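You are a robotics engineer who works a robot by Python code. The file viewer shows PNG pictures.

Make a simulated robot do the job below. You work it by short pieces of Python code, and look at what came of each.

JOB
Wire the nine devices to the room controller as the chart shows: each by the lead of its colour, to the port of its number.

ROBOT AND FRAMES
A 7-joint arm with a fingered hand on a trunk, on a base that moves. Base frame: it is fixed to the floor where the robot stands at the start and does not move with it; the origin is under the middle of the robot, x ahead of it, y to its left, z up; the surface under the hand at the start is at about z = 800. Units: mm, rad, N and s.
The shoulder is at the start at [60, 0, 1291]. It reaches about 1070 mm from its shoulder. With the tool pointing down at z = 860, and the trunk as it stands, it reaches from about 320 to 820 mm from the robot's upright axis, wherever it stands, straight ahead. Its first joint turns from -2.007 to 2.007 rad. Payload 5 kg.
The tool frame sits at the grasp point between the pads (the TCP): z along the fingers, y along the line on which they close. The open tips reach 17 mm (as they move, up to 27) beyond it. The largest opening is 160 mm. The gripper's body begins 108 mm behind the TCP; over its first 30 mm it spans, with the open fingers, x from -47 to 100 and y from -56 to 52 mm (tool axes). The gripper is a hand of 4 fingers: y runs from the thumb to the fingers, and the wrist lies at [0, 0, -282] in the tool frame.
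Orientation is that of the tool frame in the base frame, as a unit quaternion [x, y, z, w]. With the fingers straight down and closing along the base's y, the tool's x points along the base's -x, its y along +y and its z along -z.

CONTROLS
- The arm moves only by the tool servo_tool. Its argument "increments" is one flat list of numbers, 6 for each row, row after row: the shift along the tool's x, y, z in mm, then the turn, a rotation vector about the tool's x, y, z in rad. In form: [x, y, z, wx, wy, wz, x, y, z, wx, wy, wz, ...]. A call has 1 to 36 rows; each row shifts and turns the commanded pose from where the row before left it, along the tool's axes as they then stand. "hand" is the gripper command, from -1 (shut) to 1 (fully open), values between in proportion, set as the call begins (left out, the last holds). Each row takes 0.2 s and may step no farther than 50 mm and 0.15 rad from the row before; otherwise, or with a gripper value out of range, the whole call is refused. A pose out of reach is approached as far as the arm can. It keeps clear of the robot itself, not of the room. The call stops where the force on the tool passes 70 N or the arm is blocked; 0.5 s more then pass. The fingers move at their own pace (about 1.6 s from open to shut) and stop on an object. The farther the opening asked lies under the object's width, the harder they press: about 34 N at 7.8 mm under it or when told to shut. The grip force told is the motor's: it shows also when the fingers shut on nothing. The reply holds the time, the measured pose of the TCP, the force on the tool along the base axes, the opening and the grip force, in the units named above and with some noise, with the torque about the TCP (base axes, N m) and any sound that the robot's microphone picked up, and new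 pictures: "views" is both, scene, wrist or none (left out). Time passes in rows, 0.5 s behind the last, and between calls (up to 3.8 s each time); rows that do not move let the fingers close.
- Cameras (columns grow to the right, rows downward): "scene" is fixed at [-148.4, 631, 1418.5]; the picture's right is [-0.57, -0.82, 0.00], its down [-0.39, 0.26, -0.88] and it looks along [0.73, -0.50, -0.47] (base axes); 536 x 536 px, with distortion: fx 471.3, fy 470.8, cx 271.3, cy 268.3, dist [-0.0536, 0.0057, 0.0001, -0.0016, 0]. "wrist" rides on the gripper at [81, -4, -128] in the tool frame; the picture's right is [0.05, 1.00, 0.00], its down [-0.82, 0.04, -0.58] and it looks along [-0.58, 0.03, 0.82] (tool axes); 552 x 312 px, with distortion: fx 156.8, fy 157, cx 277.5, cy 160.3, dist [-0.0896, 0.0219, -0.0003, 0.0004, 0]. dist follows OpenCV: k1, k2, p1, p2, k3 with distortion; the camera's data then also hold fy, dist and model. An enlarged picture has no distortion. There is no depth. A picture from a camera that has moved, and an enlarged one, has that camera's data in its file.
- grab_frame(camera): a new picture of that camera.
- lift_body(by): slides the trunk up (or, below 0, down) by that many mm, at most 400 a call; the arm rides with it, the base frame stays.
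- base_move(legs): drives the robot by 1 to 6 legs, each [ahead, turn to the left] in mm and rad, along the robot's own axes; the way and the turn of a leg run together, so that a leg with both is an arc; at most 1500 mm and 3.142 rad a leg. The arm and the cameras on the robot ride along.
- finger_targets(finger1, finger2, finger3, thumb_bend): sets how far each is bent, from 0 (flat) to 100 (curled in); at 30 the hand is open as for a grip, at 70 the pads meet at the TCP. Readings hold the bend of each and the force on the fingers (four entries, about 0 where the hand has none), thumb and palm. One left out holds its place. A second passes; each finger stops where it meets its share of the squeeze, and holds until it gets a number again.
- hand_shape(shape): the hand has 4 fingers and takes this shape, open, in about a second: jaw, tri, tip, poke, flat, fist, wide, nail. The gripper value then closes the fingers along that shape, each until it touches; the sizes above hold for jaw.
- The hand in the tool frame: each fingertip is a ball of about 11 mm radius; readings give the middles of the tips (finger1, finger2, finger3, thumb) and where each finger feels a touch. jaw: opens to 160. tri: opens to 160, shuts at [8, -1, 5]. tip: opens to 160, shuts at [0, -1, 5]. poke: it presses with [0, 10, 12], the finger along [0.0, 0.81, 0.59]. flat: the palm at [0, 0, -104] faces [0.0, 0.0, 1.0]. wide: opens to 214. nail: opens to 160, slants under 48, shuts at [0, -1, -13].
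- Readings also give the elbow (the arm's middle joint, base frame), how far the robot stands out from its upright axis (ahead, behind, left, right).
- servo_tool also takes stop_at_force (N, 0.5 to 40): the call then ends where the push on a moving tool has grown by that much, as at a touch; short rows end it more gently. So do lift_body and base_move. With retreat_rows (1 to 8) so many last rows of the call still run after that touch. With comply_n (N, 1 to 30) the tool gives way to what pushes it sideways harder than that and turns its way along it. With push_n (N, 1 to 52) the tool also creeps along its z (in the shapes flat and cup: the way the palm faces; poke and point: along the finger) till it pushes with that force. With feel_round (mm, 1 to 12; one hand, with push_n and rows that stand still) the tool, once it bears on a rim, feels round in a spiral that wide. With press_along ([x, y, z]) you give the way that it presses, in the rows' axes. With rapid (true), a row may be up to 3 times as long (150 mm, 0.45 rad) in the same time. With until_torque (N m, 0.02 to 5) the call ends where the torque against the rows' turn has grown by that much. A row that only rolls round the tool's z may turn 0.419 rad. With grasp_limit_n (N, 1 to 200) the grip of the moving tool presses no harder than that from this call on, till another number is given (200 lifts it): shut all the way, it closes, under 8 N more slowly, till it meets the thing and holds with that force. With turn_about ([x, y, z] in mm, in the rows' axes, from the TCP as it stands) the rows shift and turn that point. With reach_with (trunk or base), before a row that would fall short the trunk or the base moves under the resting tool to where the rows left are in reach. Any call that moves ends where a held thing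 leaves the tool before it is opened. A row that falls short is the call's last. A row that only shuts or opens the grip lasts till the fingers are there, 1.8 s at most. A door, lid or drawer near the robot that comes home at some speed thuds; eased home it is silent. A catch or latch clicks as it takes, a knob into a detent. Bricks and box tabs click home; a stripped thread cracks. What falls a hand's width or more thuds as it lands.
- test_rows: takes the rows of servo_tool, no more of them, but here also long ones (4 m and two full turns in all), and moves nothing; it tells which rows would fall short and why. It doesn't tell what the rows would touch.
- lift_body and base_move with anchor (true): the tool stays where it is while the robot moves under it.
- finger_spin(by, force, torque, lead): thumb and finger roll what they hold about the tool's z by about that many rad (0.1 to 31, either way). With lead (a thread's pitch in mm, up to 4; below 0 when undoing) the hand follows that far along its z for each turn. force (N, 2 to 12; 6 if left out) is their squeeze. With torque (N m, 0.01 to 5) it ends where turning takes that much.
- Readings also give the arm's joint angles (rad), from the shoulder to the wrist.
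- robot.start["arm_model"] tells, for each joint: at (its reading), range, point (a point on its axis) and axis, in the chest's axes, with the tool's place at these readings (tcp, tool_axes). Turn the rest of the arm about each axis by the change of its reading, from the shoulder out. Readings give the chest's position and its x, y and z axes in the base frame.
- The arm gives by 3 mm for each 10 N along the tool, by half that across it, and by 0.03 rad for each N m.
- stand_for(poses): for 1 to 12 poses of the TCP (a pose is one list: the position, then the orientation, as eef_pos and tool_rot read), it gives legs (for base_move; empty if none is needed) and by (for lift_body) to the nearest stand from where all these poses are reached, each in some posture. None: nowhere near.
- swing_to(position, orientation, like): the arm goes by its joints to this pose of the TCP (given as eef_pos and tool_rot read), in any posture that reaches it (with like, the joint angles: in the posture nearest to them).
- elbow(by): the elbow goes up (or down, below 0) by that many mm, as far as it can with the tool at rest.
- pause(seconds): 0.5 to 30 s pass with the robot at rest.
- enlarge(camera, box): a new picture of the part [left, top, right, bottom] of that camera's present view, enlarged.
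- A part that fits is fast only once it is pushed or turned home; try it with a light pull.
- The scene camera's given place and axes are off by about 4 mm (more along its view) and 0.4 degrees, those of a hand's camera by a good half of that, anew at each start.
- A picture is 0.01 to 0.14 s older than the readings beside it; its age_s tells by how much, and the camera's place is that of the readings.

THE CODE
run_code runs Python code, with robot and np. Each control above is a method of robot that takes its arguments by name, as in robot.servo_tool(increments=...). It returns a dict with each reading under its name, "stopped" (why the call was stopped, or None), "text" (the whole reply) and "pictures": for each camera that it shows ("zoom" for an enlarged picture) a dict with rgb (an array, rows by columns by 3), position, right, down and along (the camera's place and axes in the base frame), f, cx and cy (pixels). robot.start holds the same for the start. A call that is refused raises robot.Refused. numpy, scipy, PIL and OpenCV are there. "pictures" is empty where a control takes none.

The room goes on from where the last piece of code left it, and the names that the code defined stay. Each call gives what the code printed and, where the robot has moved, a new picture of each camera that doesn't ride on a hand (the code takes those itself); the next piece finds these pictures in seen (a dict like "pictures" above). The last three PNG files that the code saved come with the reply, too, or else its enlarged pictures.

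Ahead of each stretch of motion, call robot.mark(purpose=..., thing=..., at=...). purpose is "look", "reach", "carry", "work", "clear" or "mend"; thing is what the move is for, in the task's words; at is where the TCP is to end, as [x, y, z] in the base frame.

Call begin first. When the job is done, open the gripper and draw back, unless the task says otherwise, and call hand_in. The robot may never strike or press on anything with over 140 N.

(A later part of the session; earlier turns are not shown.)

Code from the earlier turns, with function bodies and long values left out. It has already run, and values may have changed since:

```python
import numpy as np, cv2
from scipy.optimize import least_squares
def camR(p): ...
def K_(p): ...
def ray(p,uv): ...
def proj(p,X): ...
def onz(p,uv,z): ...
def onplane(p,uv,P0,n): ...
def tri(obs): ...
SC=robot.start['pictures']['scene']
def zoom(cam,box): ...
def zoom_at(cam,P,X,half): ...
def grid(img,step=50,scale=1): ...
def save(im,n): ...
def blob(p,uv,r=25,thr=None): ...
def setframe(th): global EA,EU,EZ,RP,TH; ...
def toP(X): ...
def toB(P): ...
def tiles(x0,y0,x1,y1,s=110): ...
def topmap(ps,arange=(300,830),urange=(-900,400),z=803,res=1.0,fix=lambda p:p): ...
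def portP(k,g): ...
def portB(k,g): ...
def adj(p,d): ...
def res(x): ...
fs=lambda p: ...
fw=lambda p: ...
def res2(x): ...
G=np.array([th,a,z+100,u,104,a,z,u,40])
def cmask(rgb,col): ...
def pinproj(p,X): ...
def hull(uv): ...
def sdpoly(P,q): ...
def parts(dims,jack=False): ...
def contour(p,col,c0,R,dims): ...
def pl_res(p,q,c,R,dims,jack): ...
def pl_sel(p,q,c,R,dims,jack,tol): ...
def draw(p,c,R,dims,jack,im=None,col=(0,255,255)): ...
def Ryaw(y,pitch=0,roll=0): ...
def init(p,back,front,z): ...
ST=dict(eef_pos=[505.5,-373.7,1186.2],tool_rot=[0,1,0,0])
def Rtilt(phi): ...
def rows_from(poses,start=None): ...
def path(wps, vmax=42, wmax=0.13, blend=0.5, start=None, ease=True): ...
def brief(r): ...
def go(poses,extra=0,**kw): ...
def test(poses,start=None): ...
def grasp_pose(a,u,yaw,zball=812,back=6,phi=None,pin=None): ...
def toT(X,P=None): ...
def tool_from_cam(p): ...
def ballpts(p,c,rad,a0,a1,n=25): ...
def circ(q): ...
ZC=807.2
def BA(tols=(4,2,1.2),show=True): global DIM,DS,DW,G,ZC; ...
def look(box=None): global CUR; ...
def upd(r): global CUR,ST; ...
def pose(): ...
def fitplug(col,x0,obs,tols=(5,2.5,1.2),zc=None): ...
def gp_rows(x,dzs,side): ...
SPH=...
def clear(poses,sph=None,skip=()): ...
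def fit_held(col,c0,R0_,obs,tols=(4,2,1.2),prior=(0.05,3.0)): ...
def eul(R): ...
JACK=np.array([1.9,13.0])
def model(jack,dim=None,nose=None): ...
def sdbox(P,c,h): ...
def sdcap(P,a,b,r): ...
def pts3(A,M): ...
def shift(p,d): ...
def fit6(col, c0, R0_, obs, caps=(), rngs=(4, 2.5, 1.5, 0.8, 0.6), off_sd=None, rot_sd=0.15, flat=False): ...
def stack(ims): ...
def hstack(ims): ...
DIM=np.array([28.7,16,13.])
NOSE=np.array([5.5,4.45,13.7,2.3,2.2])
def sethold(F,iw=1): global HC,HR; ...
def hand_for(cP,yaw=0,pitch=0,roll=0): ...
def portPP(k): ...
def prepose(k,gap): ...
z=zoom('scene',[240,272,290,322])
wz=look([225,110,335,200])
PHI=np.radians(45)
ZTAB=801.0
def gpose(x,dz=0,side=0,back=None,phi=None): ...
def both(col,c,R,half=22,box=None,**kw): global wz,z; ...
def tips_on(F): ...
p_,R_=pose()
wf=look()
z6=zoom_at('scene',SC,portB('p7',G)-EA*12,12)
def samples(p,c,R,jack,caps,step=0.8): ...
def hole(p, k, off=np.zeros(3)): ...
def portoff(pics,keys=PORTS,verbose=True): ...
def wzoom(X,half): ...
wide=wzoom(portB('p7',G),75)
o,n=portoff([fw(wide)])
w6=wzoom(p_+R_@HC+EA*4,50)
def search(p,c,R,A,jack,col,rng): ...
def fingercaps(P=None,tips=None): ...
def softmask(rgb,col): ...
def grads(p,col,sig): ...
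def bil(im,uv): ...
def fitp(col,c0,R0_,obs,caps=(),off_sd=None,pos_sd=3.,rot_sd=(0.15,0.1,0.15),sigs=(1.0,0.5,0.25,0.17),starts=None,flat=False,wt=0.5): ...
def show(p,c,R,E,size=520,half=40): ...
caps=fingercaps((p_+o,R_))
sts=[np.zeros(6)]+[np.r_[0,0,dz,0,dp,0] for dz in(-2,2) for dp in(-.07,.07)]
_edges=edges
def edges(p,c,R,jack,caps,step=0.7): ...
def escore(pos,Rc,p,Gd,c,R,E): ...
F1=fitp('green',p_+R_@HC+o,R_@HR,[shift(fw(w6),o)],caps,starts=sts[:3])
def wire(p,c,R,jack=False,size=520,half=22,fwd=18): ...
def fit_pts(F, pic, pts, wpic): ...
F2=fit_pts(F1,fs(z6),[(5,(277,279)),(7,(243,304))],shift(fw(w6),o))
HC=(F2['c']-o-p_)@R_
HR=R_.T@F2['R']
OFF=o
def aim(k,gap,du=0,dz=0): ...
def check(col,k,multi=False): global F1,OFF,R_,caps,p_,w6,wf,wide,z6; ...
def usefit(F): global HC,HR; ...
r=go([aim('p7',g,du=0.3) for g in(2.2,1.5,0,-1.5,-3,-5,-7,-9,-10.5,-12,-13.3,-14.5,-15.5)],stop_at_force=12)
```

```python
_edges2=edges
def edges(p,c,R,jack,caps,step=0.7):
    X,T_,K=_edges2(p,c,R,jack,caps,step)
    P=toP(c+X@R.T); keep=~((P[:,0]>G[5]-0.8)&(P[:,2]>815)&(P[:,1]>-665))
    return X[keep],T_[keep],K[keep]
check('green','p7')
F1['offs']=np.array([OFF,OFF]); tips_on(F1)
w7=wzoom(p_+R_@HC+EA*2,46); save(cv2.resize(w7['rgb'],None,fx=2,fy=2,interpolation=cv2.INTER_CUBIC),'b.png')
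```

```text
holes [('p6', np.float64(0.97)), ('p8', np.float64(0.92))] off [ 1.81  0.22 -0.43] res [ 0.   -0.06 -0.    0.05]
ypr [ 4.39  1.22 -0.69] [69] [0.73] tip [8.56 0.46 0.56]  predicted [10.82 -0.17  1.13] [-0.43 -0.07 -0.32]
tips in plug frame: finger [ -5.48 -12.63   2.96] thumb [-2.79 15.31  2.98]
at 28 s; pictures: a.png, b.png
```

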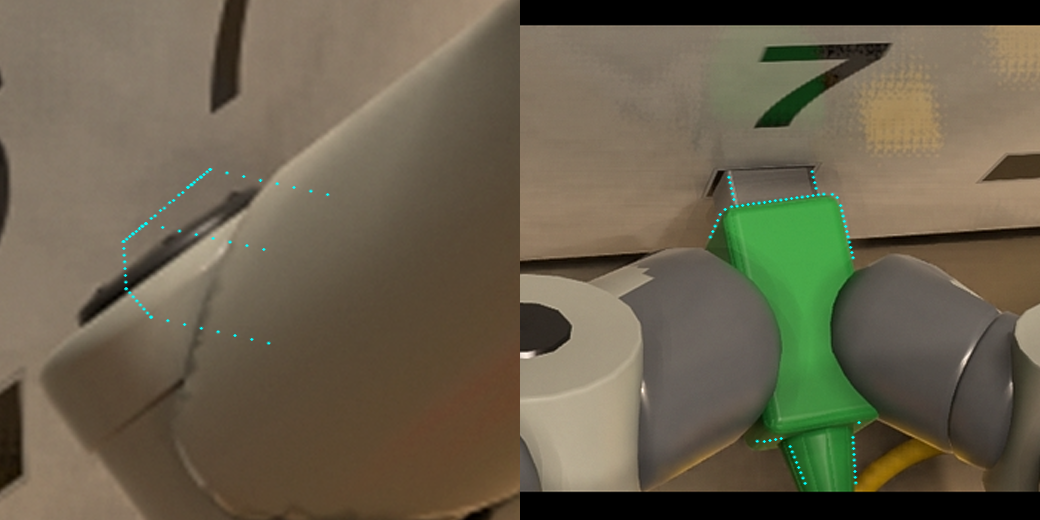

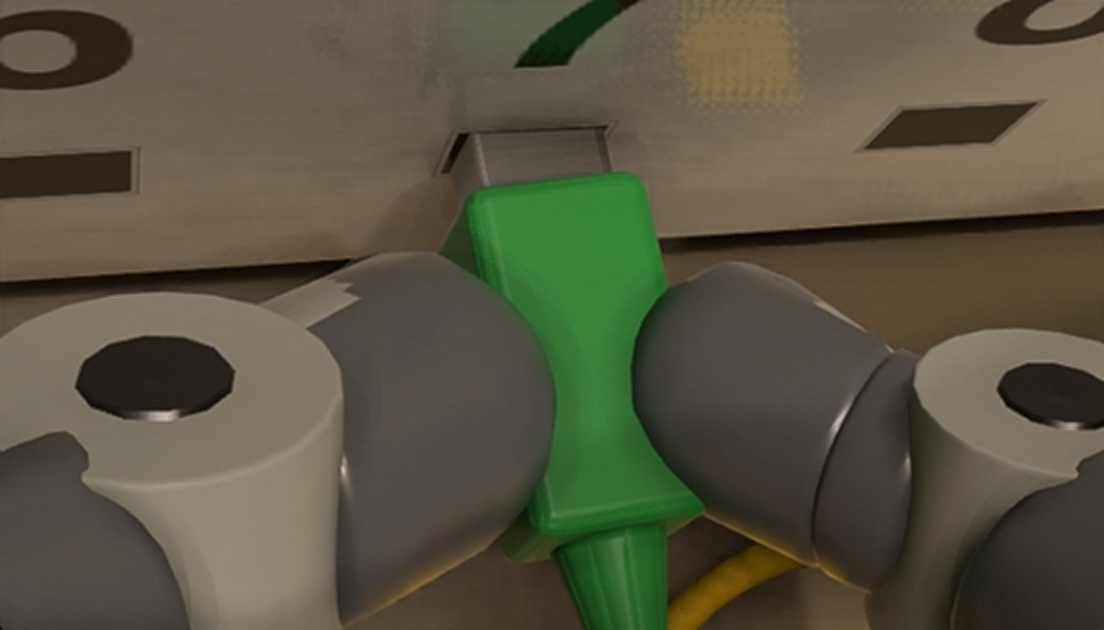

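```python
p_,R_=pose()
r=go([(p_+EA*d+EU*min(d,1.5)*1.0-EZ*min(d,1.5)*0.4,R_) for d in(1.5,3,4.5,6,7)],stop_at_force=10); print(r['text'])
usefit(F1)
check('green','p7'); F1['offs']=np.array([OFF,OFF]); tips_on(F1)
```

```text
t 29.7 stop None P [ 744.04 -269.81  849.27] F [-13.96   1.82  -0.7 ] w 121.5 g 18.3 bend [0.0, 65.0, 100.0, 73.0] ff [0.1, 17.1, 0.1, 0.2, 19.0, 0.0]
  tips [[29.7, 125.6, -15.0], [0.6, 20.5, 5.2], [-29.6, -24.3, -51.8], [0.5, -7.0, -0.4]] q [0.784, 1.812, 1.187, 1.669, 0.665, -0.953, -0.185] elb [ 213.89 -361.01 1185.5 ] ch [-1.9, -1.1, 1290.7]
   {'touch': [None, [-0.1, 17.3, 4.5], None, [-0.4, 0.7, 1.1]], "joints allow a turn about the tool's z of": [0.0, -6.283], 'heard': 'snap'}
time: 29.7
eef_pos: [789.3, 74.4, 849.6]
tool_rot: [0.903, 0.152, 0.402, 0.015]
contact_force: [-13.4, -4.3, -0.7]
moment: [-0.05, 0.04, -0.14]
gripper_width: 121.5
grip_force: 18.3
shape: fingers
bend: [0.0, 65.0, 100.0, 73.0]
finger forces: [0.1, 17.1, 0.1, 0.2, 19.0, 0.0]
fingertips: [[29.7, 125.6, -15.0], [0.6, 20.5, 5.2], [-29.6, -24.3, -51.8], [0.5, -7.0, -0.4]]
touch: [-, [-0.1, 17.3, 4.5], -, [-0.4, 0.7, 1.1]]
joint angles: [0.784, 1.812, 1.187, 1.669, 0.665, -0.953, -0.185]
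elbow: [347.3, -235.5, 1185.5]
joints allow a turn about the tool's z of: [0.0, -6.283]
trunk travel left (down, up): [-900.0, 90.0]
robot x, y, heading: [-0.2, 3.0, 0.002]
stands out: [847.0, 302.0, 345.0, 345.0]
chest position: [-1.9, -1.1, 1290.7]
chest axes: [[1.0, 0.0, 0.0007], [0.0, 1.0, 0.0002], [-0.0007, -0.0002, 1.0]]
heard: snap
holes [('p6', np.float64(0.98)), ('p8', np.float64(0.93))] off [ 0.71 -0.3   0.24] res [-0.   -0.09  0.    0.08]
ypr [2.85 1.07 0.22] [56] [0.48] tip [12.54  0.36  0.49]  predicted [14.86  1.46 -0.04] [ 4.31  1.3  -0.72]
tips in plug frame: finger [ -2.75 -12.44   2.82] thumb [-0.77 15.55  2.37]
at 30 s; pictures: scene, a.png
```

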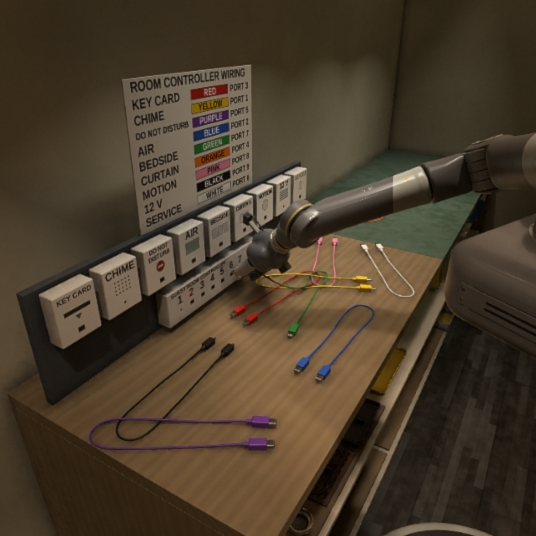

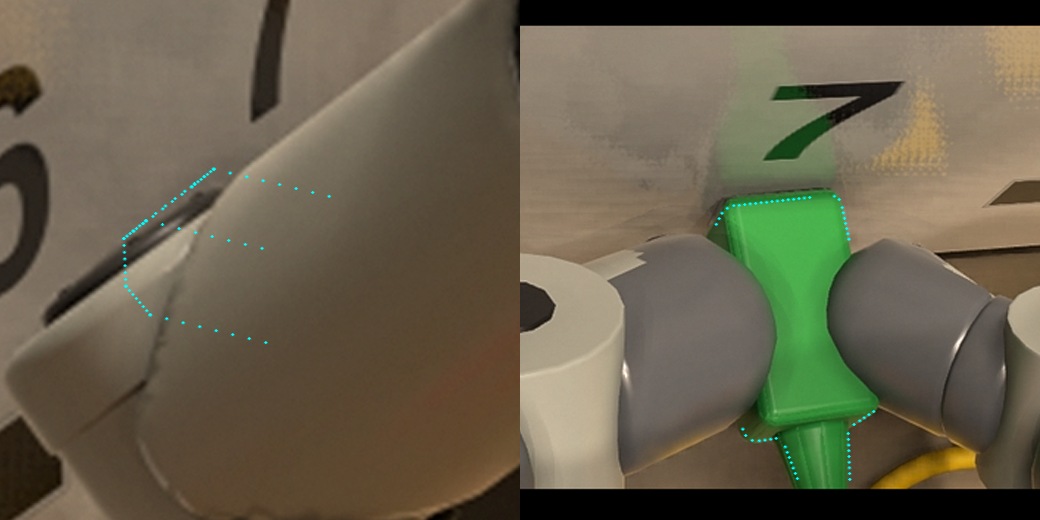

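```python
p_,R_=pose(); usefit(F1)
r=go([(p_-EA*d,R_) for d in(2.5,4.5,6)],extra=2)
check('green','p7')
```

```text
t 30.7 stop None P [ 741.87 -270.74  849.96] F [-0.07 -0.63  0.  ] w 121.5 g 16.6 bend [0.0, 65.0, 100.0, 76.0] ff [0.0, 16.7, 0.0, 0.0, 16.6, 0.1]
  tips [[29.7, 125.6, -15.0], [0.6, 20.5, 5.2], [-29.6, -24.3, -51.8], [0.5, -7.0, -0.4]] q [0.794, 1.819, 1.19, 1.679, 0.658, -0.955, -0.19] elb [ 212.36 -364.49 1182.5 ] ch [0.0, 0.4, 1290.5]
   {'mean force': [-0.56, -0.38, -0.07], 'touch': [None, [0.2, 17.5, 4.2], None, [0.7, 0.8, 1.1]], "joints allow a turn about the tool's z of": [0.0, -6.283]}
holes [('p6', np.float64(0.96)), ('p8', np.float64(0.91))] off [ 1.64  1.21 -0.36] res [-0.   -0.05 -0.    0.04]
ypr [1.47 1.93 0.68] [71] [0.62] tip [13.32  0.41  0.75]  predicted [11.34  1.04  0.68] [3.02 0.88 0.25]
at 31 s; pictures: scene, a.png
```

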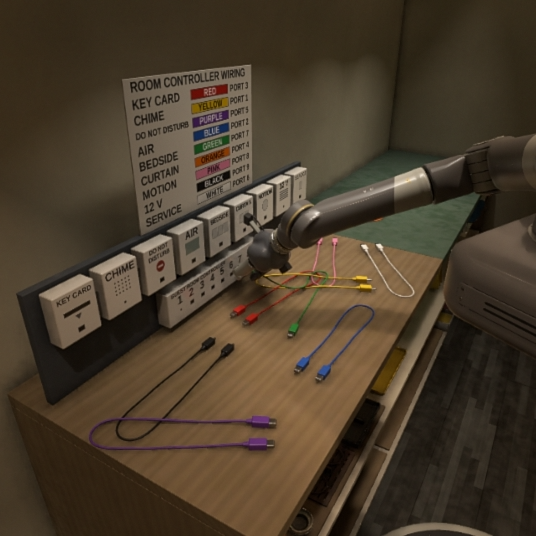

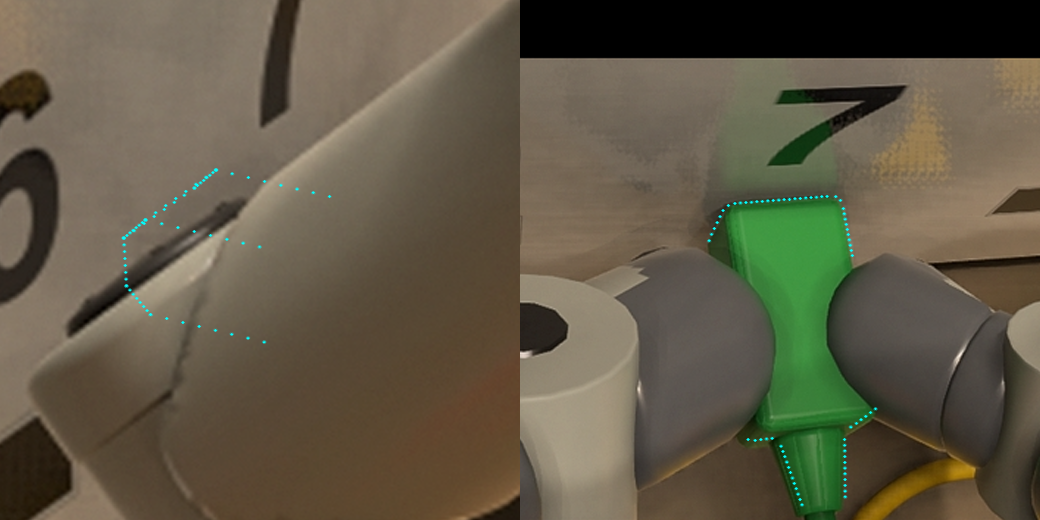

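```python
p_,R_=pose(); usefit(F1)
r=go([(p_-EA*d,R_) for d in(1.2,2.2)],extra=2)
check('green','p7')
```

```text
t 31.6 stop None P [ 741.98 -268.79  849.32] F [5.27 0.17 0.9 ] w 121.6 g 15.3 bend [0.0, 65.0, 100.0, 76.0] ff [0.0, 15.7, 0.1, 0.0, 15.9, 0.1]
  tips [[29.7, 125.6, -15.0], [0.6, 20.5, 5.2], [-29.6, -24.3, -51.8], [0.5, -7.0, -0.4]] q [0.796, 1.819, 1.189, 1.681, 0.653, -0.951, -0.19] elb [ 209.04 -364.03 1180.4 ] ch [0.2, 0.6, 1290.5]
   {'mean force': [3.13, 1.8, 0.57], 'touch': [None, [0.4, 17.4, 3.6], None, [-0.3, 0.8, 1.0]], "joints allow a turn about the tool's z of": [0.0, -6.283]}
holes [('p6', np.float64(0.98)), ('p8', np.float64(0.93))] off [ 0.71 -0.72 -0.46] res [ 0.   -0.12 -0.    0.11]
ypr [0.78 1.61 2.22] [66] [0.52] tip [12.19  0.38  0.6 ]  predicted [12.53  0.54  0.1 ] [1.69 1.77 0.71]
at 32 s; pictures: scene, a.png
```

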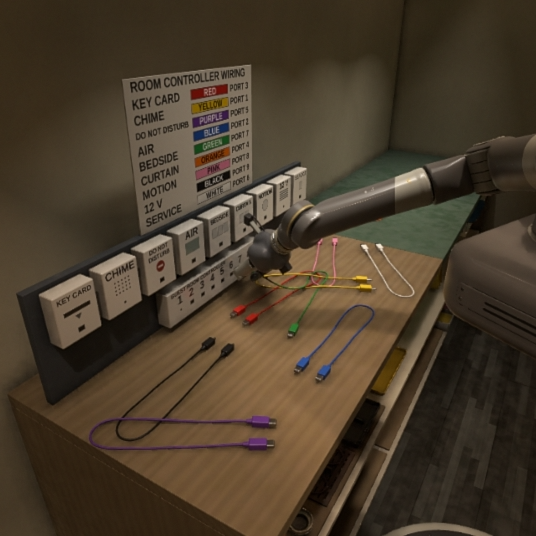

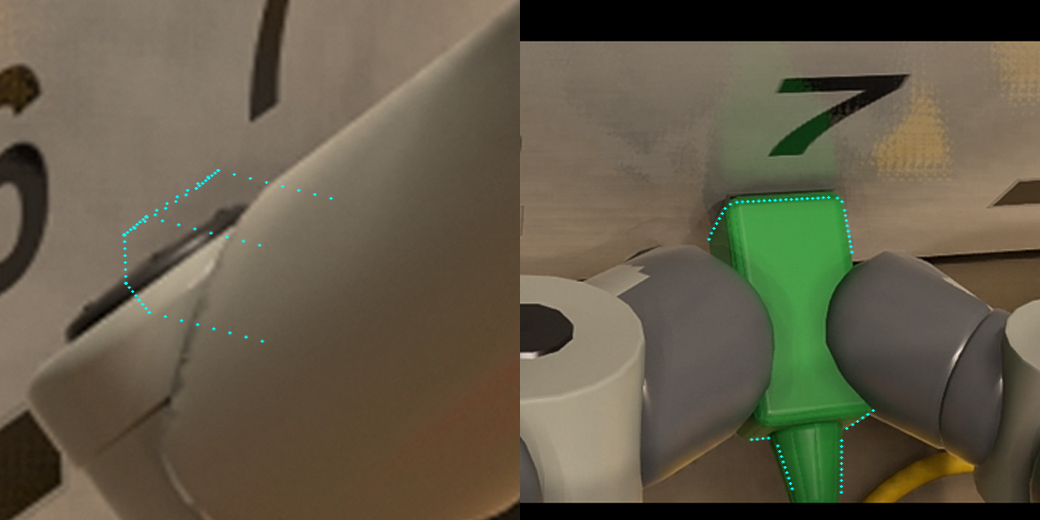

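```python
robot.mark(purpose='clear',thing='green lead, plug in port 7',at=[float(x) for x in pose()[0]-EA*40+EZ*70])
r=upd(robot.finger_targets(finger2=60,thumb_bend=64)); brief(r)
TL=tiles(200,230,420,400)
save(topmap(TL,(330,800),(-750,0),res=0.75,fix=fs),'b.png')
DIM=np.array([29.4,16,13.])
zy=zoom_at('scene',SC,toB([468,-430,807]),25)
Y={}
for n,x in dict(y1=(456,-410,-2.74),y2=(482,-449,-2.70)).items():
    x=fitplug('yellow',x,[fs(zy)],tols=(10,6,3,1.5)); Y[n]=x
im=None
for x in Y.values(): im=draw(fs(zy),toB([*x[:2],ZC]),Ryaw(x[2]),DIM,True,im)
w7=wzoom(p_+R_@HC+EA*2,46)
save(hstack([im,w7['rgb']]),'a.png')
```

```text
t 33.0 stop None P [ 737.99 -269.5   848.65] F [-5.47 -1.29  1.2 ] w 145.3 g 2.9 bend [0.0, 60.0, 100.0, 60.0] ff [0.0, 0.0, 0.1, 0.0, 7.2, 0.0]
  tips [[29.7, 125.6, -15.0], [-0.8, 31.3, 6.4], [-29.6, -24.3, -51.8], [-0.6, -31.9, 4.2]] q [0.801, 1.815, 1.185, 1.688, 0.656, -0.951, -0.194] elb [ 209.61 -365.63 1182.9 ] ch [-0.5, 0.1, 1290.5]
   {'mean force': [-2.09, -1.53, 0.75], 'touch': [None, None, None, [6.8, -34.7, 19.8]]}
yellow [ 459.02 -411.25   -2.73] n [310] rms 0.15
yellow [ 485.39 -451.05   -2.72] n [304] rms 0.16
at 33 s; pictures: scene, b.png, a.png
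```

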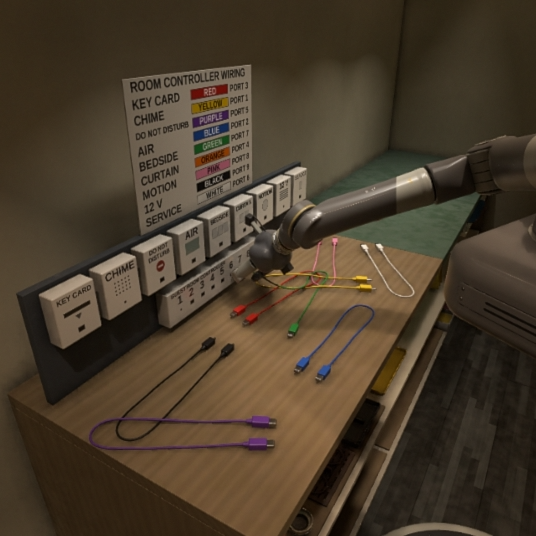

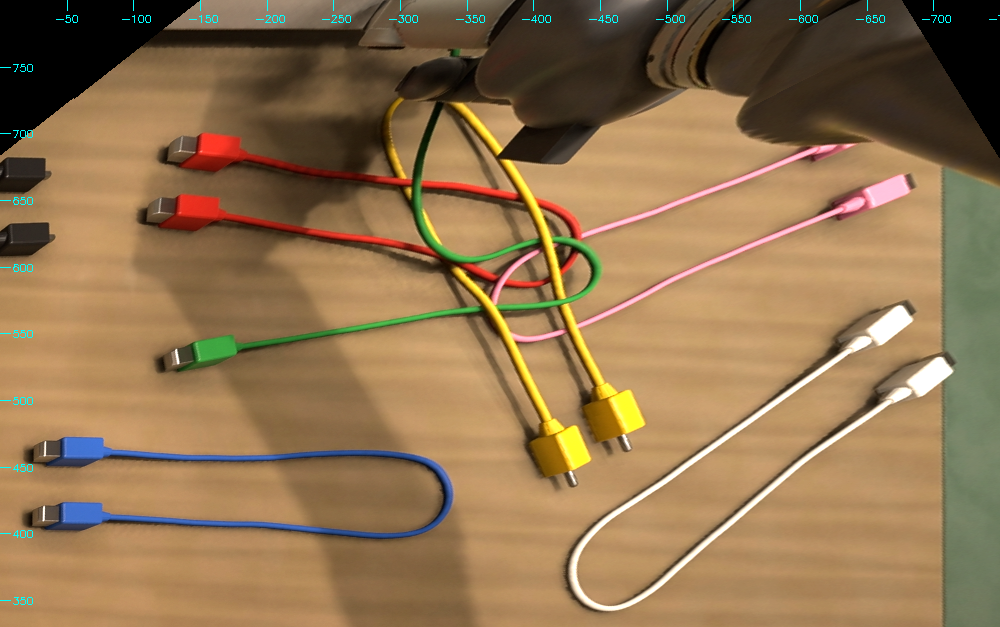

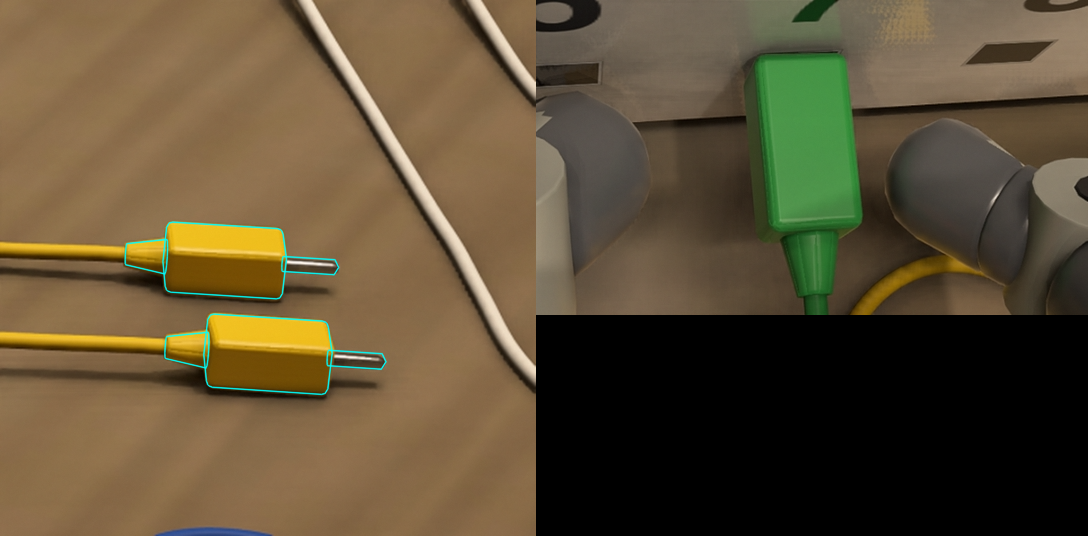

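```python
zc1=zoom_at('scene',SC,toB([615,-370,803]),30); zc2=zoom_at('scene',SC,toB([650,240,803]),50)
save(hstack([cv2.resize(zc1['rgb'],None,fx=1.5,fy=1.5,interpolation=cv2.INTER_CUBIC),zc2['rgb']]),'a.png')
save(topmap([zc1],(510,750),(-480,-260),res=0.3,fix=fs),'b.png')
```

```text
at 33 s; pictures: a.png, b.png
```

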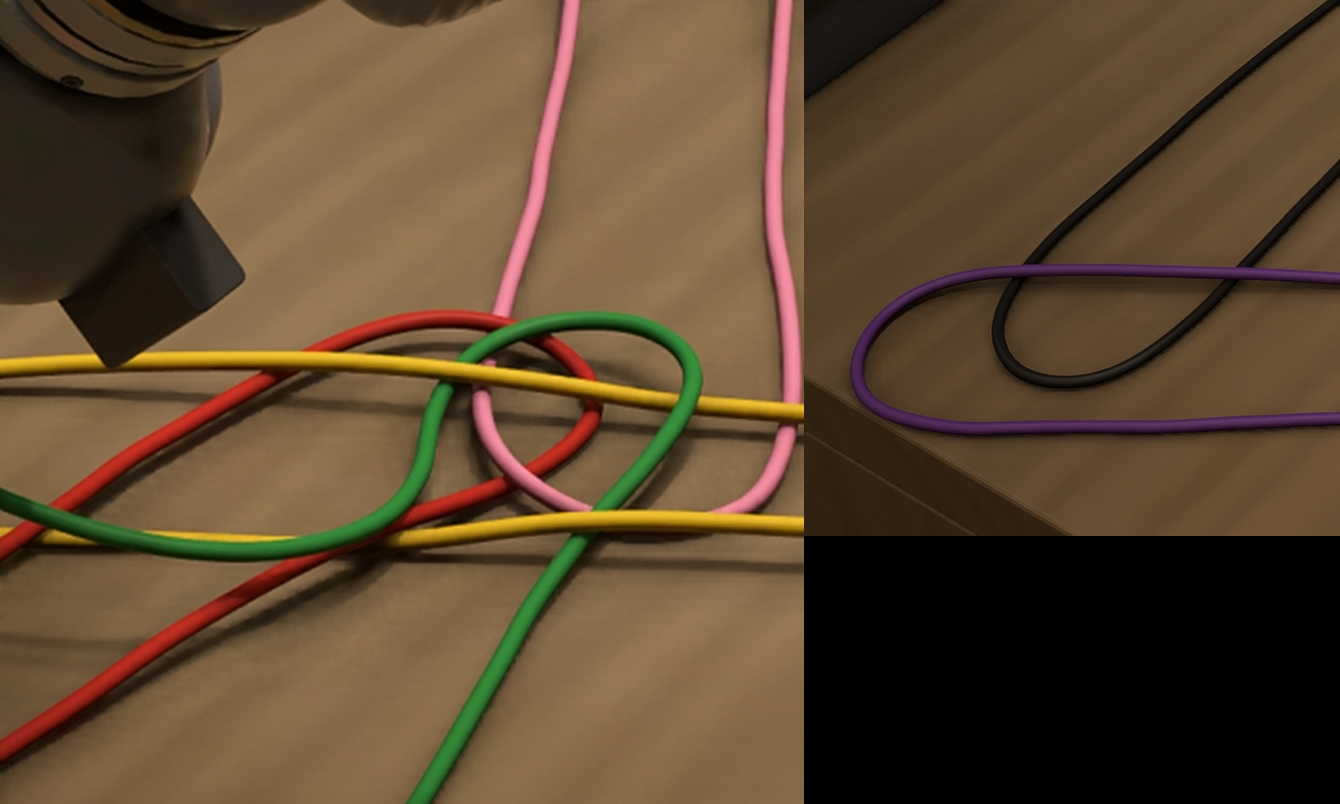

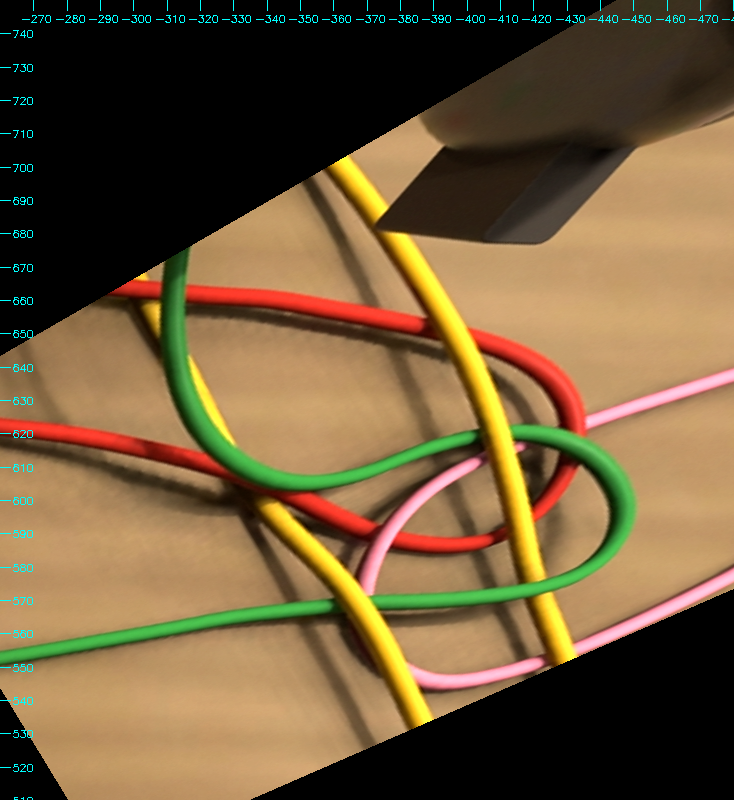

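```python
def table_fit(col,x0,half=22):
    zz=fs(zoom_at('scene',SC,toB([x0[0],x0[1],807]),half)); x=fitplug(col,x0,[zz],tols=(10,6,3,1.5))
    return x,draw(zz,toB([*x[:2],ZC]),Ryaw(x[2]),DIM,col in('yellow','black'))
xr,im=table_fit('red',(687,-150,1.35)); xr2,im2=table_fit('red',(640,-140,1.45))
save(hstack([im,im2]),'a.png')
PIN=np.array([0,-10,5.]); BACK=9.0
def gpose(x,dz=0,side=0,back=None,phi=None):
    p,R=grasp_pose(x[0],x[1],x[2],zball=ZTAB+13.3+dz,back=BACK if back is None else back,phi=phi,pin=PIN)
    return p+Ryaw(x[2])[:,1]*side,R
p_,R_=pose()
out=(p_-EA*55+EZ*55+EU*8,R_)
P1=path([(p_-EA*12+EZ*6,R_),out],vmax=25)
S1=SPH.copy(); S1[0]=[30,27,6,11]; S1[1]=[30,44,-12,13]; S1[2]=[30,57,-51,15]
P2=path([gpose(xr,dz=50,side=-2.5),gpose(xr,dz=7,side=-2.5)],start=out)
clear(P2,S1); test(P1+P2)
```

```text
red [ 681.46 -150.86   -1.7 ] n [253] rms 0.29
red [ 636.55 -135.24    1.47] n [264] rms 0.23
{'panel': (10.1, 'thpip', 14), 'table': (7.3, 'thtip', 14)}
20 every row is in reach
fingertips at the last pose, as now bent (base frame): [[553.0, 117.0, 858.0], [640.0, 151.0, 822.0], [675.0, 228.0, 842.0], [699.0, 172.0, 823.0]]
at 33 s; pictures: scene, a.png
```

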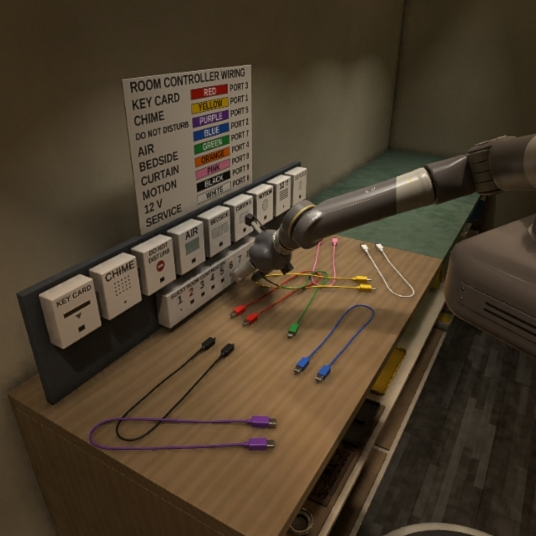

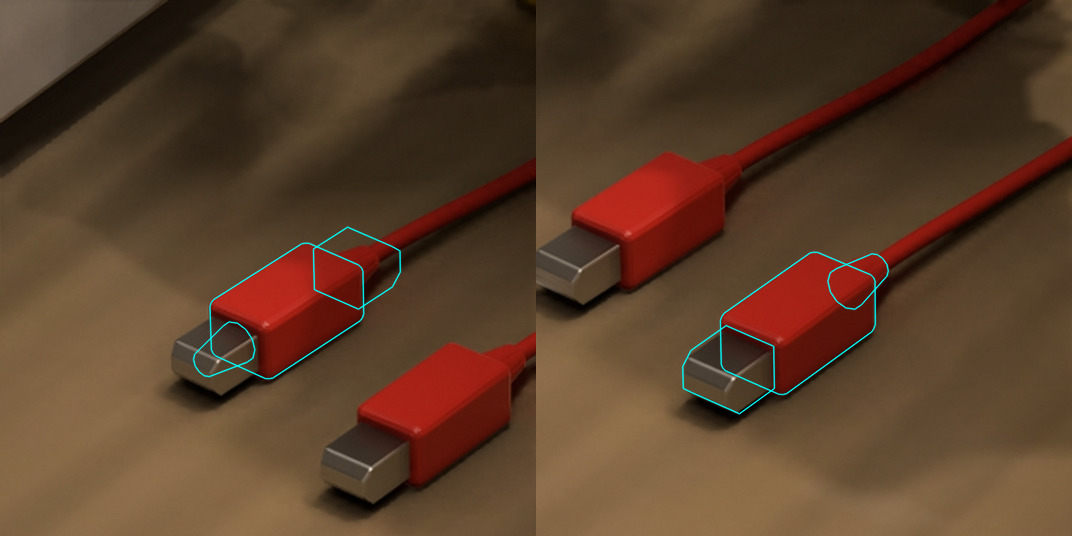

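```python
def fitplug(col,x0,obs,tols=(5,2.5,1.2),zc=None):
    x=np.array(x0,float); jack=col in('yellow','black'); zc=zc or ZC
    for tol in tols:
        c=toB([x[0],x[1],zc]);R=Ryaw(x[2])
        Q=[(p,pl_sel(p,contour(p,col,c,R,DIM),c,R,DIM,jack,tol)) for p in obs]
        f=lambda v:np.concatenate([pl_res(p,q,toB([v[0],v[1],zc]),Ryaw(v[2]),DIM,jack) for p,q in Q if len(q)]+[(v-x)*1e-2])
        s=least_squares(f,x,loss='soft_l1',f_scale=0.4,x_scale=[1,1,0.03],bounds=(x-[15,15,.4],x+[15,15,.4])); x=s.x
    print(col,x,'n',[len(q) for p,q in Q],'rms %.2f'%np.std(s.fun)); return x
xr,im=table_fit('red',(682,-150,1.44))
P2=path([gpose(xr,dz=50,side=-2.5),gpose(xr,dz=7,side=-2.5)],start=out); clear(P2,S1)
assert abs(xr[2]-1.44)<0.1
r=go(P1)
robot.mark(purpose='reach',thing='red lead, first plug',at=[float(v) for v in gpose(xr)[0]])
r=upd(robot.finger_targets(finger1=62,finger2=68.5,thumb_bend=58.5)); brief(r)
r=go(path([gpose(xr,dz=50,side=-2.5),gpose(xr,dz=7,side=-2.5)]))
def near(col,x):
    global wf,wz,p_,R_,z
    wf=look(); p_,R_=pose(); c=toB([x[0],x[1],ZC]); wz=wzoom(c,60); z=zoom_at('scene',SC,c,22)
    xx=fitplug(col,x,[fw(wz)],tols=(4,2,1.2)); c=toB([xx[0],xx[1],ZC]); R=Ryaw(xx[2])
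    print('tips in plug frame: finger',(p_+R_@ST['fingertips'][1]-c)@R,'thumb',(p_+R_@ST['fingertips'][3]-c)@R)
    save(hstack([z['rgb'],draw(fw(wz),c,R,DIM,col in('yellow','black'))]),'a.png'); return xx
x2=near('red',xr)
```

```text
red [ 681.45 -150.86    1.44] n [269] rms 0.23
{'panel': (1.3, 'f1pip', 14), 'board': (31.3, 'f1pip', 14), 'table': (7.3, 'thtip', 14)}
t 34.5 stop None P [ 684.66 -261.41  905.23] F [-0.69 -1.   -0.7 ] w 146.7 g 0.0 bend [0.0, 60.0, 100.0, 61.0] ff [0.0, 0.0, 0.0, 0.0, 0.0, 0.0]
  tips [[29.7, 125.6, -15.0], [-0.8, 31.3, 6.4], [-29.6, -24.3, -51.8], [-0.6, -33.0, 5.2]] q [0.937, 1.735, 1.203, 1.939, 0.724, -1.077, -0.147] elb [ 162.46 -389.96 1213.2 ] ch [0.0, 0.3, 1290.1]
   {"joints allow a turn about the tool's z of": [0.349, -6.283]}
t 35.8 stop None P [ 684.26 -261.21  905.21] F [-0.21 -0.45 -0.3 ] w 101.9 g 0.1 bend [35.0, 68.0, 100.0, 58.0] ff [0.1, 0.1, 0.1, 0.1, 0.1, 0.0]
  tips [[29.2, 74.6, 13.4], [0.4, 14.8, 6.5], [-29.6, -24.3, -51.8], [-0.3, -37.2, 4.3]] q [0.937, 1.735, 1.203, 1.939, 0.726, -1.077, -0.147] elb [ 162.46 -389.96 1213.2 ] ch [-0.1, 0.4, 1290.0]
   {'mean force': [0.03, 0.04, -0.11]}
t 39.5 stop stopped in row 14: the force on the tool passed its limit at 76 N (the readings are from after the stop); the commanded pose is now the measured one P [ 687.39 -222.6   885.56] F [ 0.83 -4.81  1.9 ] w 111.8 g 21.3 bend [31.0, 68.0, 100.0, 57.0] ff [42.6, 0.1, 0.1, 0.0, 0.0, 0.0]
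  tips [[30.4, 86.2, 10.3], [0.4, 14.8, 6.5], [-29.6, -24.3, -51.8], [-0.3, -37.2, 4.3]] q [0.393, 1.316, 0.363, 1.225, 0.34, 1.045, -1.031] elb [ 319.69 -302.51 1350.6 ] ch [0.6, 0.1, 1292.0]
   {'touch': [[30.1, 85.8, 4.6], None, None, None], "joints allow a turn about the tool's z of": [4.538, -2.618], 'stops so far': '1, the hardest at 76 N', 'stopped in row 14': 'the force on the tool passed its limit at 76 N (the readings are from after the stop); the commanded pose is now the measured one'}
red [ 681.77 -149.92    1.45] n [197] rms 0.17
tips in plug frame: finger [-71.61 -30.51  74.89] thumb [-56.4   19.16  71.61]
at 40 s; hardest force stop 76 N; pictures: scene, a.png
```

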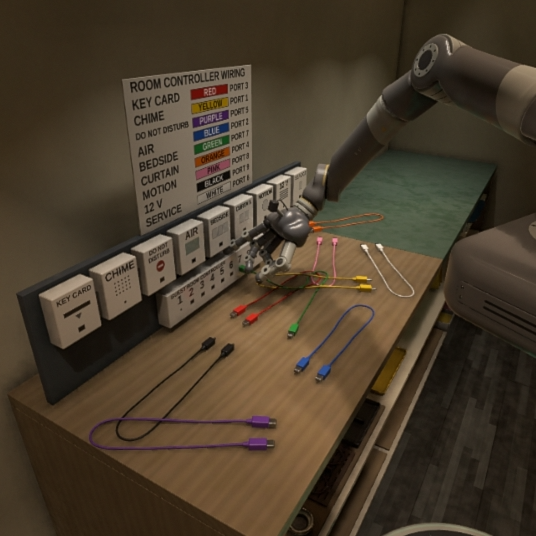

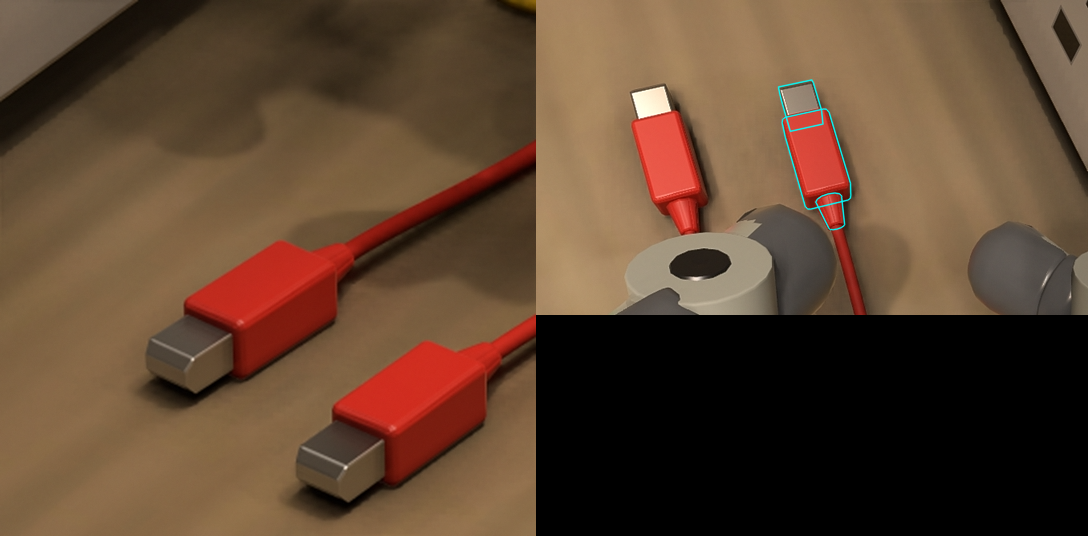

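```python
print(ST['text'])
X1=p_+R_@ST['fingertips'][0]; print(toP(X1),toP(p_+R_@ST['touch'][0]),eul(R_@Rtilt(PHI).T))
za=zoom_at('scene',SC,X1,35); wb=wzoom(X1,70)
save(hstack([za['rgb'],wb['rgb']]),'a.png'); save(cv2.resize(wf['rgb'],None,fx=2,fy=2),'b.png')
```

```text
time: 39.5
eef_pos: [716.6, 91.8, 885.5]
tool_rot: [0.641, 0.65, 0.315, -0.257]
contact_force: [2.8, -4.0, 1.9]
moment: [0.52, -0.46, -0.55]
gripper_width: 111.8
grip_force: 21.3
shape: fingers
bend: [31.0, 68.0, 100.0, 57.0]
finger forces: [42.6, 0.1, 0.1, 0.0, 0.0, 0.0]
fingertips: [[30.4, 86.2, 10.3], [0.4, 14.8, 6.5], [-29.6, -24.3, -51.8], [-0.3, -37.2, 4.3]]
touch: [[30.1, 85.8, 4.6], -, -, -]
joint angles: [0.393, 1.316, 0.363, 1.225, 0.34, 1.045, -1.031]
elbow: [418.1, -137.5, 1350.6]
joints allow a turn about the tool's z of: [4.538, -2.618]
trunk travel left (down, up): [-901.0, 89.0]
robot x, y, heading: [-0.4, 3.0, -0.005]
stands out: [816.0, 302.0, 345.0, 345.0]
chest position: [0.6, 0.1, 1292.0]
chest axes: [[1.0, -0.007, -0.0001], [0.007, 1.0, 0.0001], [0.0001, -0.0001, 1.0]]
stops so far: 1, the hardest at 76 N
stopped in row 14: the force on the tool passed its limit at 76 N (the readings are from after the stop); the commanded pose is now the measured one
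[ 775.65 -235.24  908.18] [ 773.06 -238.9   911.73] [63.77 -2.91 -4.67]
at 40 s; pictures: a.png, b.png
```

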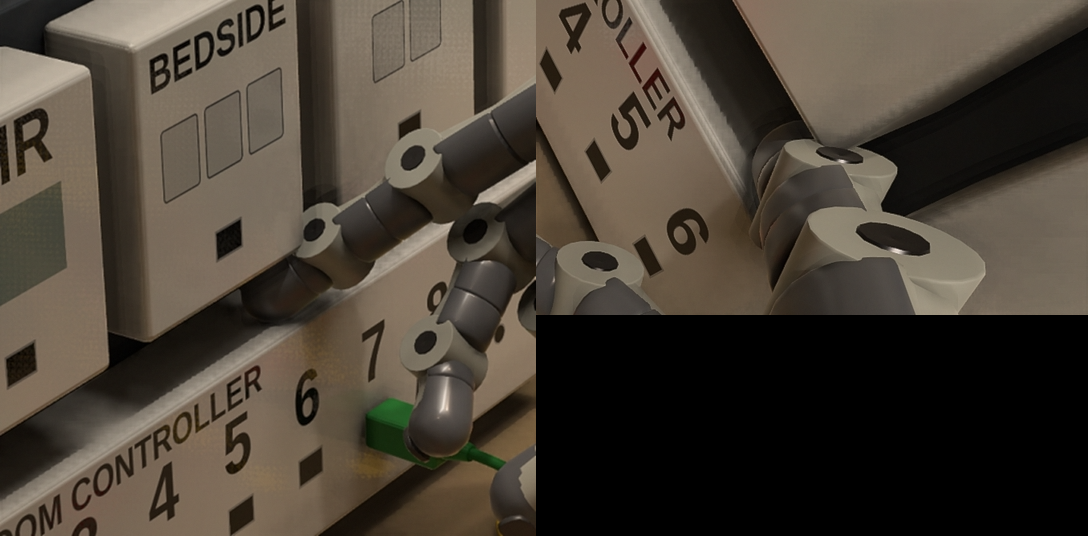

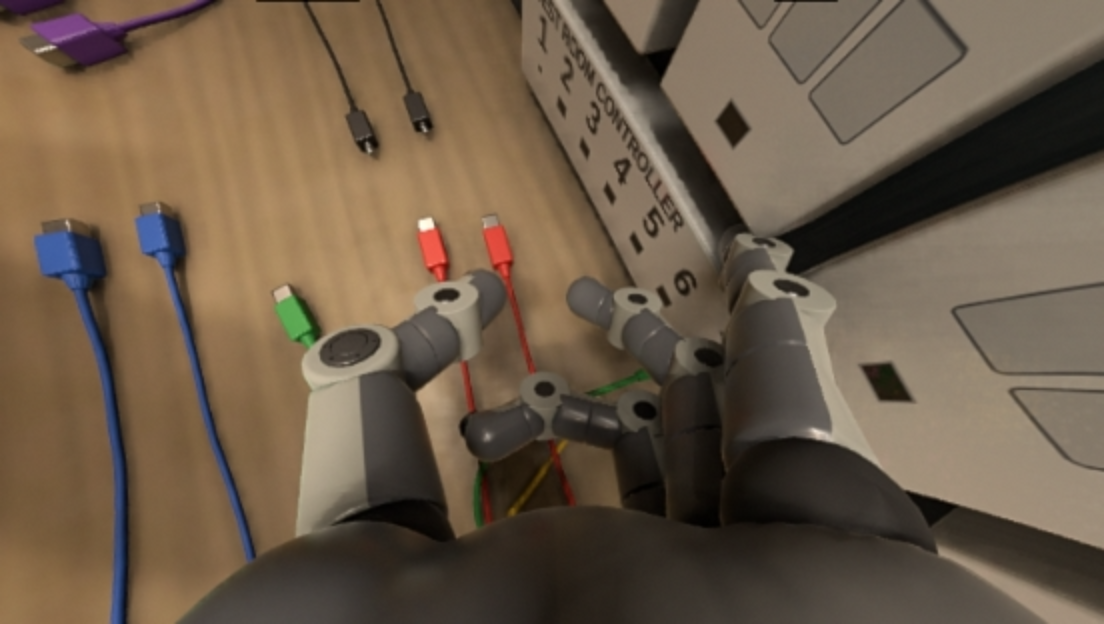

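```python
p_,R_=pose()
robot.mark(purpose='mend',thing='spare finger caught under the BEDSIDE device',at=[float(v) for v in p_-EA*50])
r=go([(p_-EA*d,R_) for d in(2,4,7,10,14,18,22,27,32,37,42,47)],stop_at_force=35)
wf=look(); p_,R_=pose(); X1=p_+R_@ST['fingertips'][0]; print(toP(X1), ST['robot x, y, heading'])
za=zoom_at('scene',SC,toB([763,-235,905]),35)
save(hstack([za['rgb'],wf['rgb']]),'a.png')
```

```text
t 42.3 stop None P [ 639.63 -221.78  883.15] F [-1.16 -0.34 -0.5 ] w 96.3 g 0.0 bend [39.0, 68.0, 100.0, 57.0] ff [0.0, 0.1, 0.0, 0.0, 0.1, 0.0]
  tips [[29.9, 70.7, 13.9], [0.4, 14.8, 6.5], [-29.6, -24.3, -51.8], [-0.3, -37.2, 4.3]] q [0.461, 1.257, 0.368, 1.386, 0.342, 0.991, -1.08] elb [ 300.65 -318.3  1379.  ] ch [0.6, 0.1, 1292.0]
   {"joints allow a turn about the tool's z of": [4.712, -2.618], 'stops so far': '1, the hardest at 76 N'}
[ 715.71 -223.98  900.25] [-0.4, 3.0, -0.005]
at 42 s; pictures: scene, a.png
```

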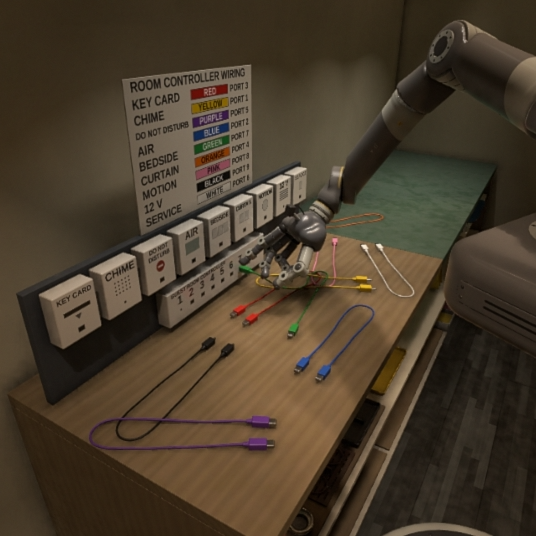

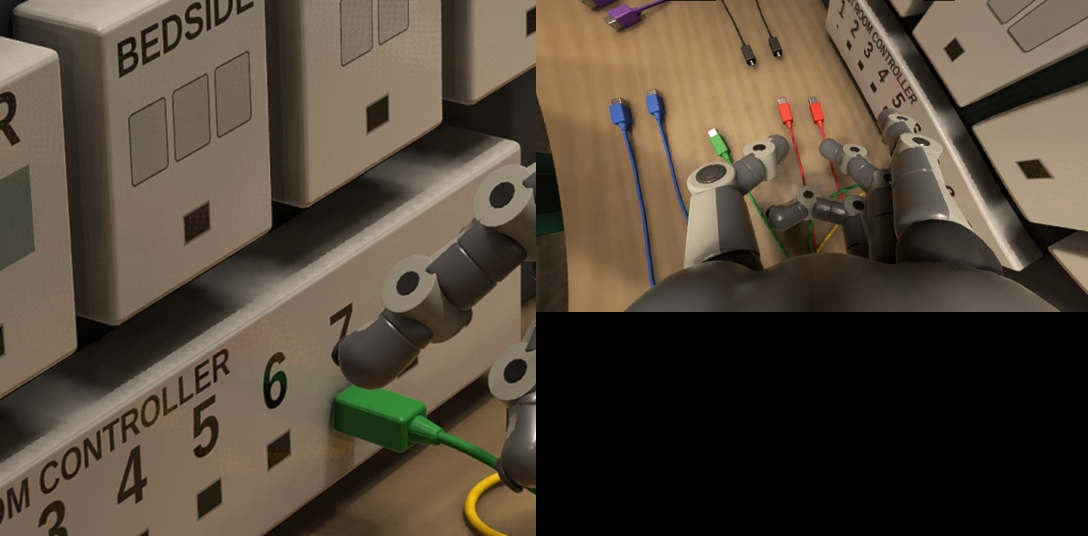

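```python
def fingers(wait=True,**kw):
    r=upd(robot.finger_targets(**kw)); idx=dict(finger1=0,finger2=1,finger3=2,thumb_bend=3)
    n=0
    while wait and n<3 and any(abs(r['bend'][idx[k]]-v)>2.5 for k,v in kw.items()):
        r=upd(robot.pause(seconds=0.5)); n+=1
    brief(r); return r
def spheres():
    S=SPH.copy(); t=np.array(ST['fingertips']); b=ST['bend'][0]
    S[0,:3]=t[0]; S[0,3]=13; S[4,:3]=t[1]; S[4,3]=12; S[7,:3]=t[3]; S[7,3]=14
    S[1,:3]=[30,np.interp(b,[0,30,62,70],[103,84,44,30]),np.interp(b,[0,30,62,70],[-33,-19,-12,-11])]
    S[2,:3]=[30,np.interp(b,[0,30,62,70],[76,68,57,49]),np.interp(b,[0,30,62,70],[-63,-57,-51,-49])]
    return S
def safe(P,m=6,skip=()):
    b=clear(P,spheres(),skip)
    assert all(b[k][0]>m for k in b if k!='table'),'too close'
    return P
robot.mark(purpose='reach',thing='red lead, first plug',at=[float(v) for v in gpose(xr)[0]])
r=fingers(finger1=70)
assert r['bend'][0]>66
hv=gpose(xr,dz=45,side=6)
r=go(safe(path([hv,gpose(xr,dz=7,side=-2)],vmax=25,wmax=0.1)))
x2=near('red',xr)
```

```text
t 44.6 stop None P [ 639.76 -221.79  883.01] F [ 0.47 -1.11 -0.1 ] w 41.6 g 0.0 bend [70.0, 68.0, 100.0, 57.0] ff [0.0, 0.0, 0.0, 0.0, 0.0, 0.0]
  tips [[29.8, 11.5, 6.7], [0.4, 14.8, 6.5], [-29.6, -24.3, -51.8], [-0.3, -37.2, 4.3]] q [0.459, 1.257, 0.368, 1.384, 0.34, 0.993, -1.079] elb [ 297.3  -314.85 1380.9 ] ch [0.6, 0.2, 1292.0]
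   {'mean force': [-0.07, 0.46, 0.09], 'stops so far': '1, the hardest at 76 N'}
{'panel': (7.6, 'f2pip', 6), 'board': (37.6, 'f2pip', 6), 'table': (6.6, 'thtip', 6)}
t 46.4 stop None P [ 689.3  -163.06  825.3 ] F [-0.68  0.21  0.2 ] w 41.6 g 0.1 bend [70.0, 68.0, 100.0, 57.0] ff [0.0, 0.0, 0.0, 0.0, 0.1, 0.0]
  tips [[29.8, 11.5, 6.7], [0.4, 14.8, 6.5], [-29.6, -24.3, -51.8], [-0.3, -37.2, 4.3]] q [0.183, 1.538, 0.298, 0.833, 0.04, 1.395, -1.084] elb [ 373.95 -243.61 1267.4 ] ch [0.6, 0.1, 1292.0]
   {"joints allow a turn about the tool's z of": [4.538, -2.094], 'stops so far': '1, the hardest at 76 N'}
red [ 681.41 -149.72    1.45] n [278] rms 0.18
tips in plug frame: finger [ -7.4  -24.32  13.2 ] thumb [-9.29 27.69 14.16]
at 46 s; pictures: scene, a.png
```

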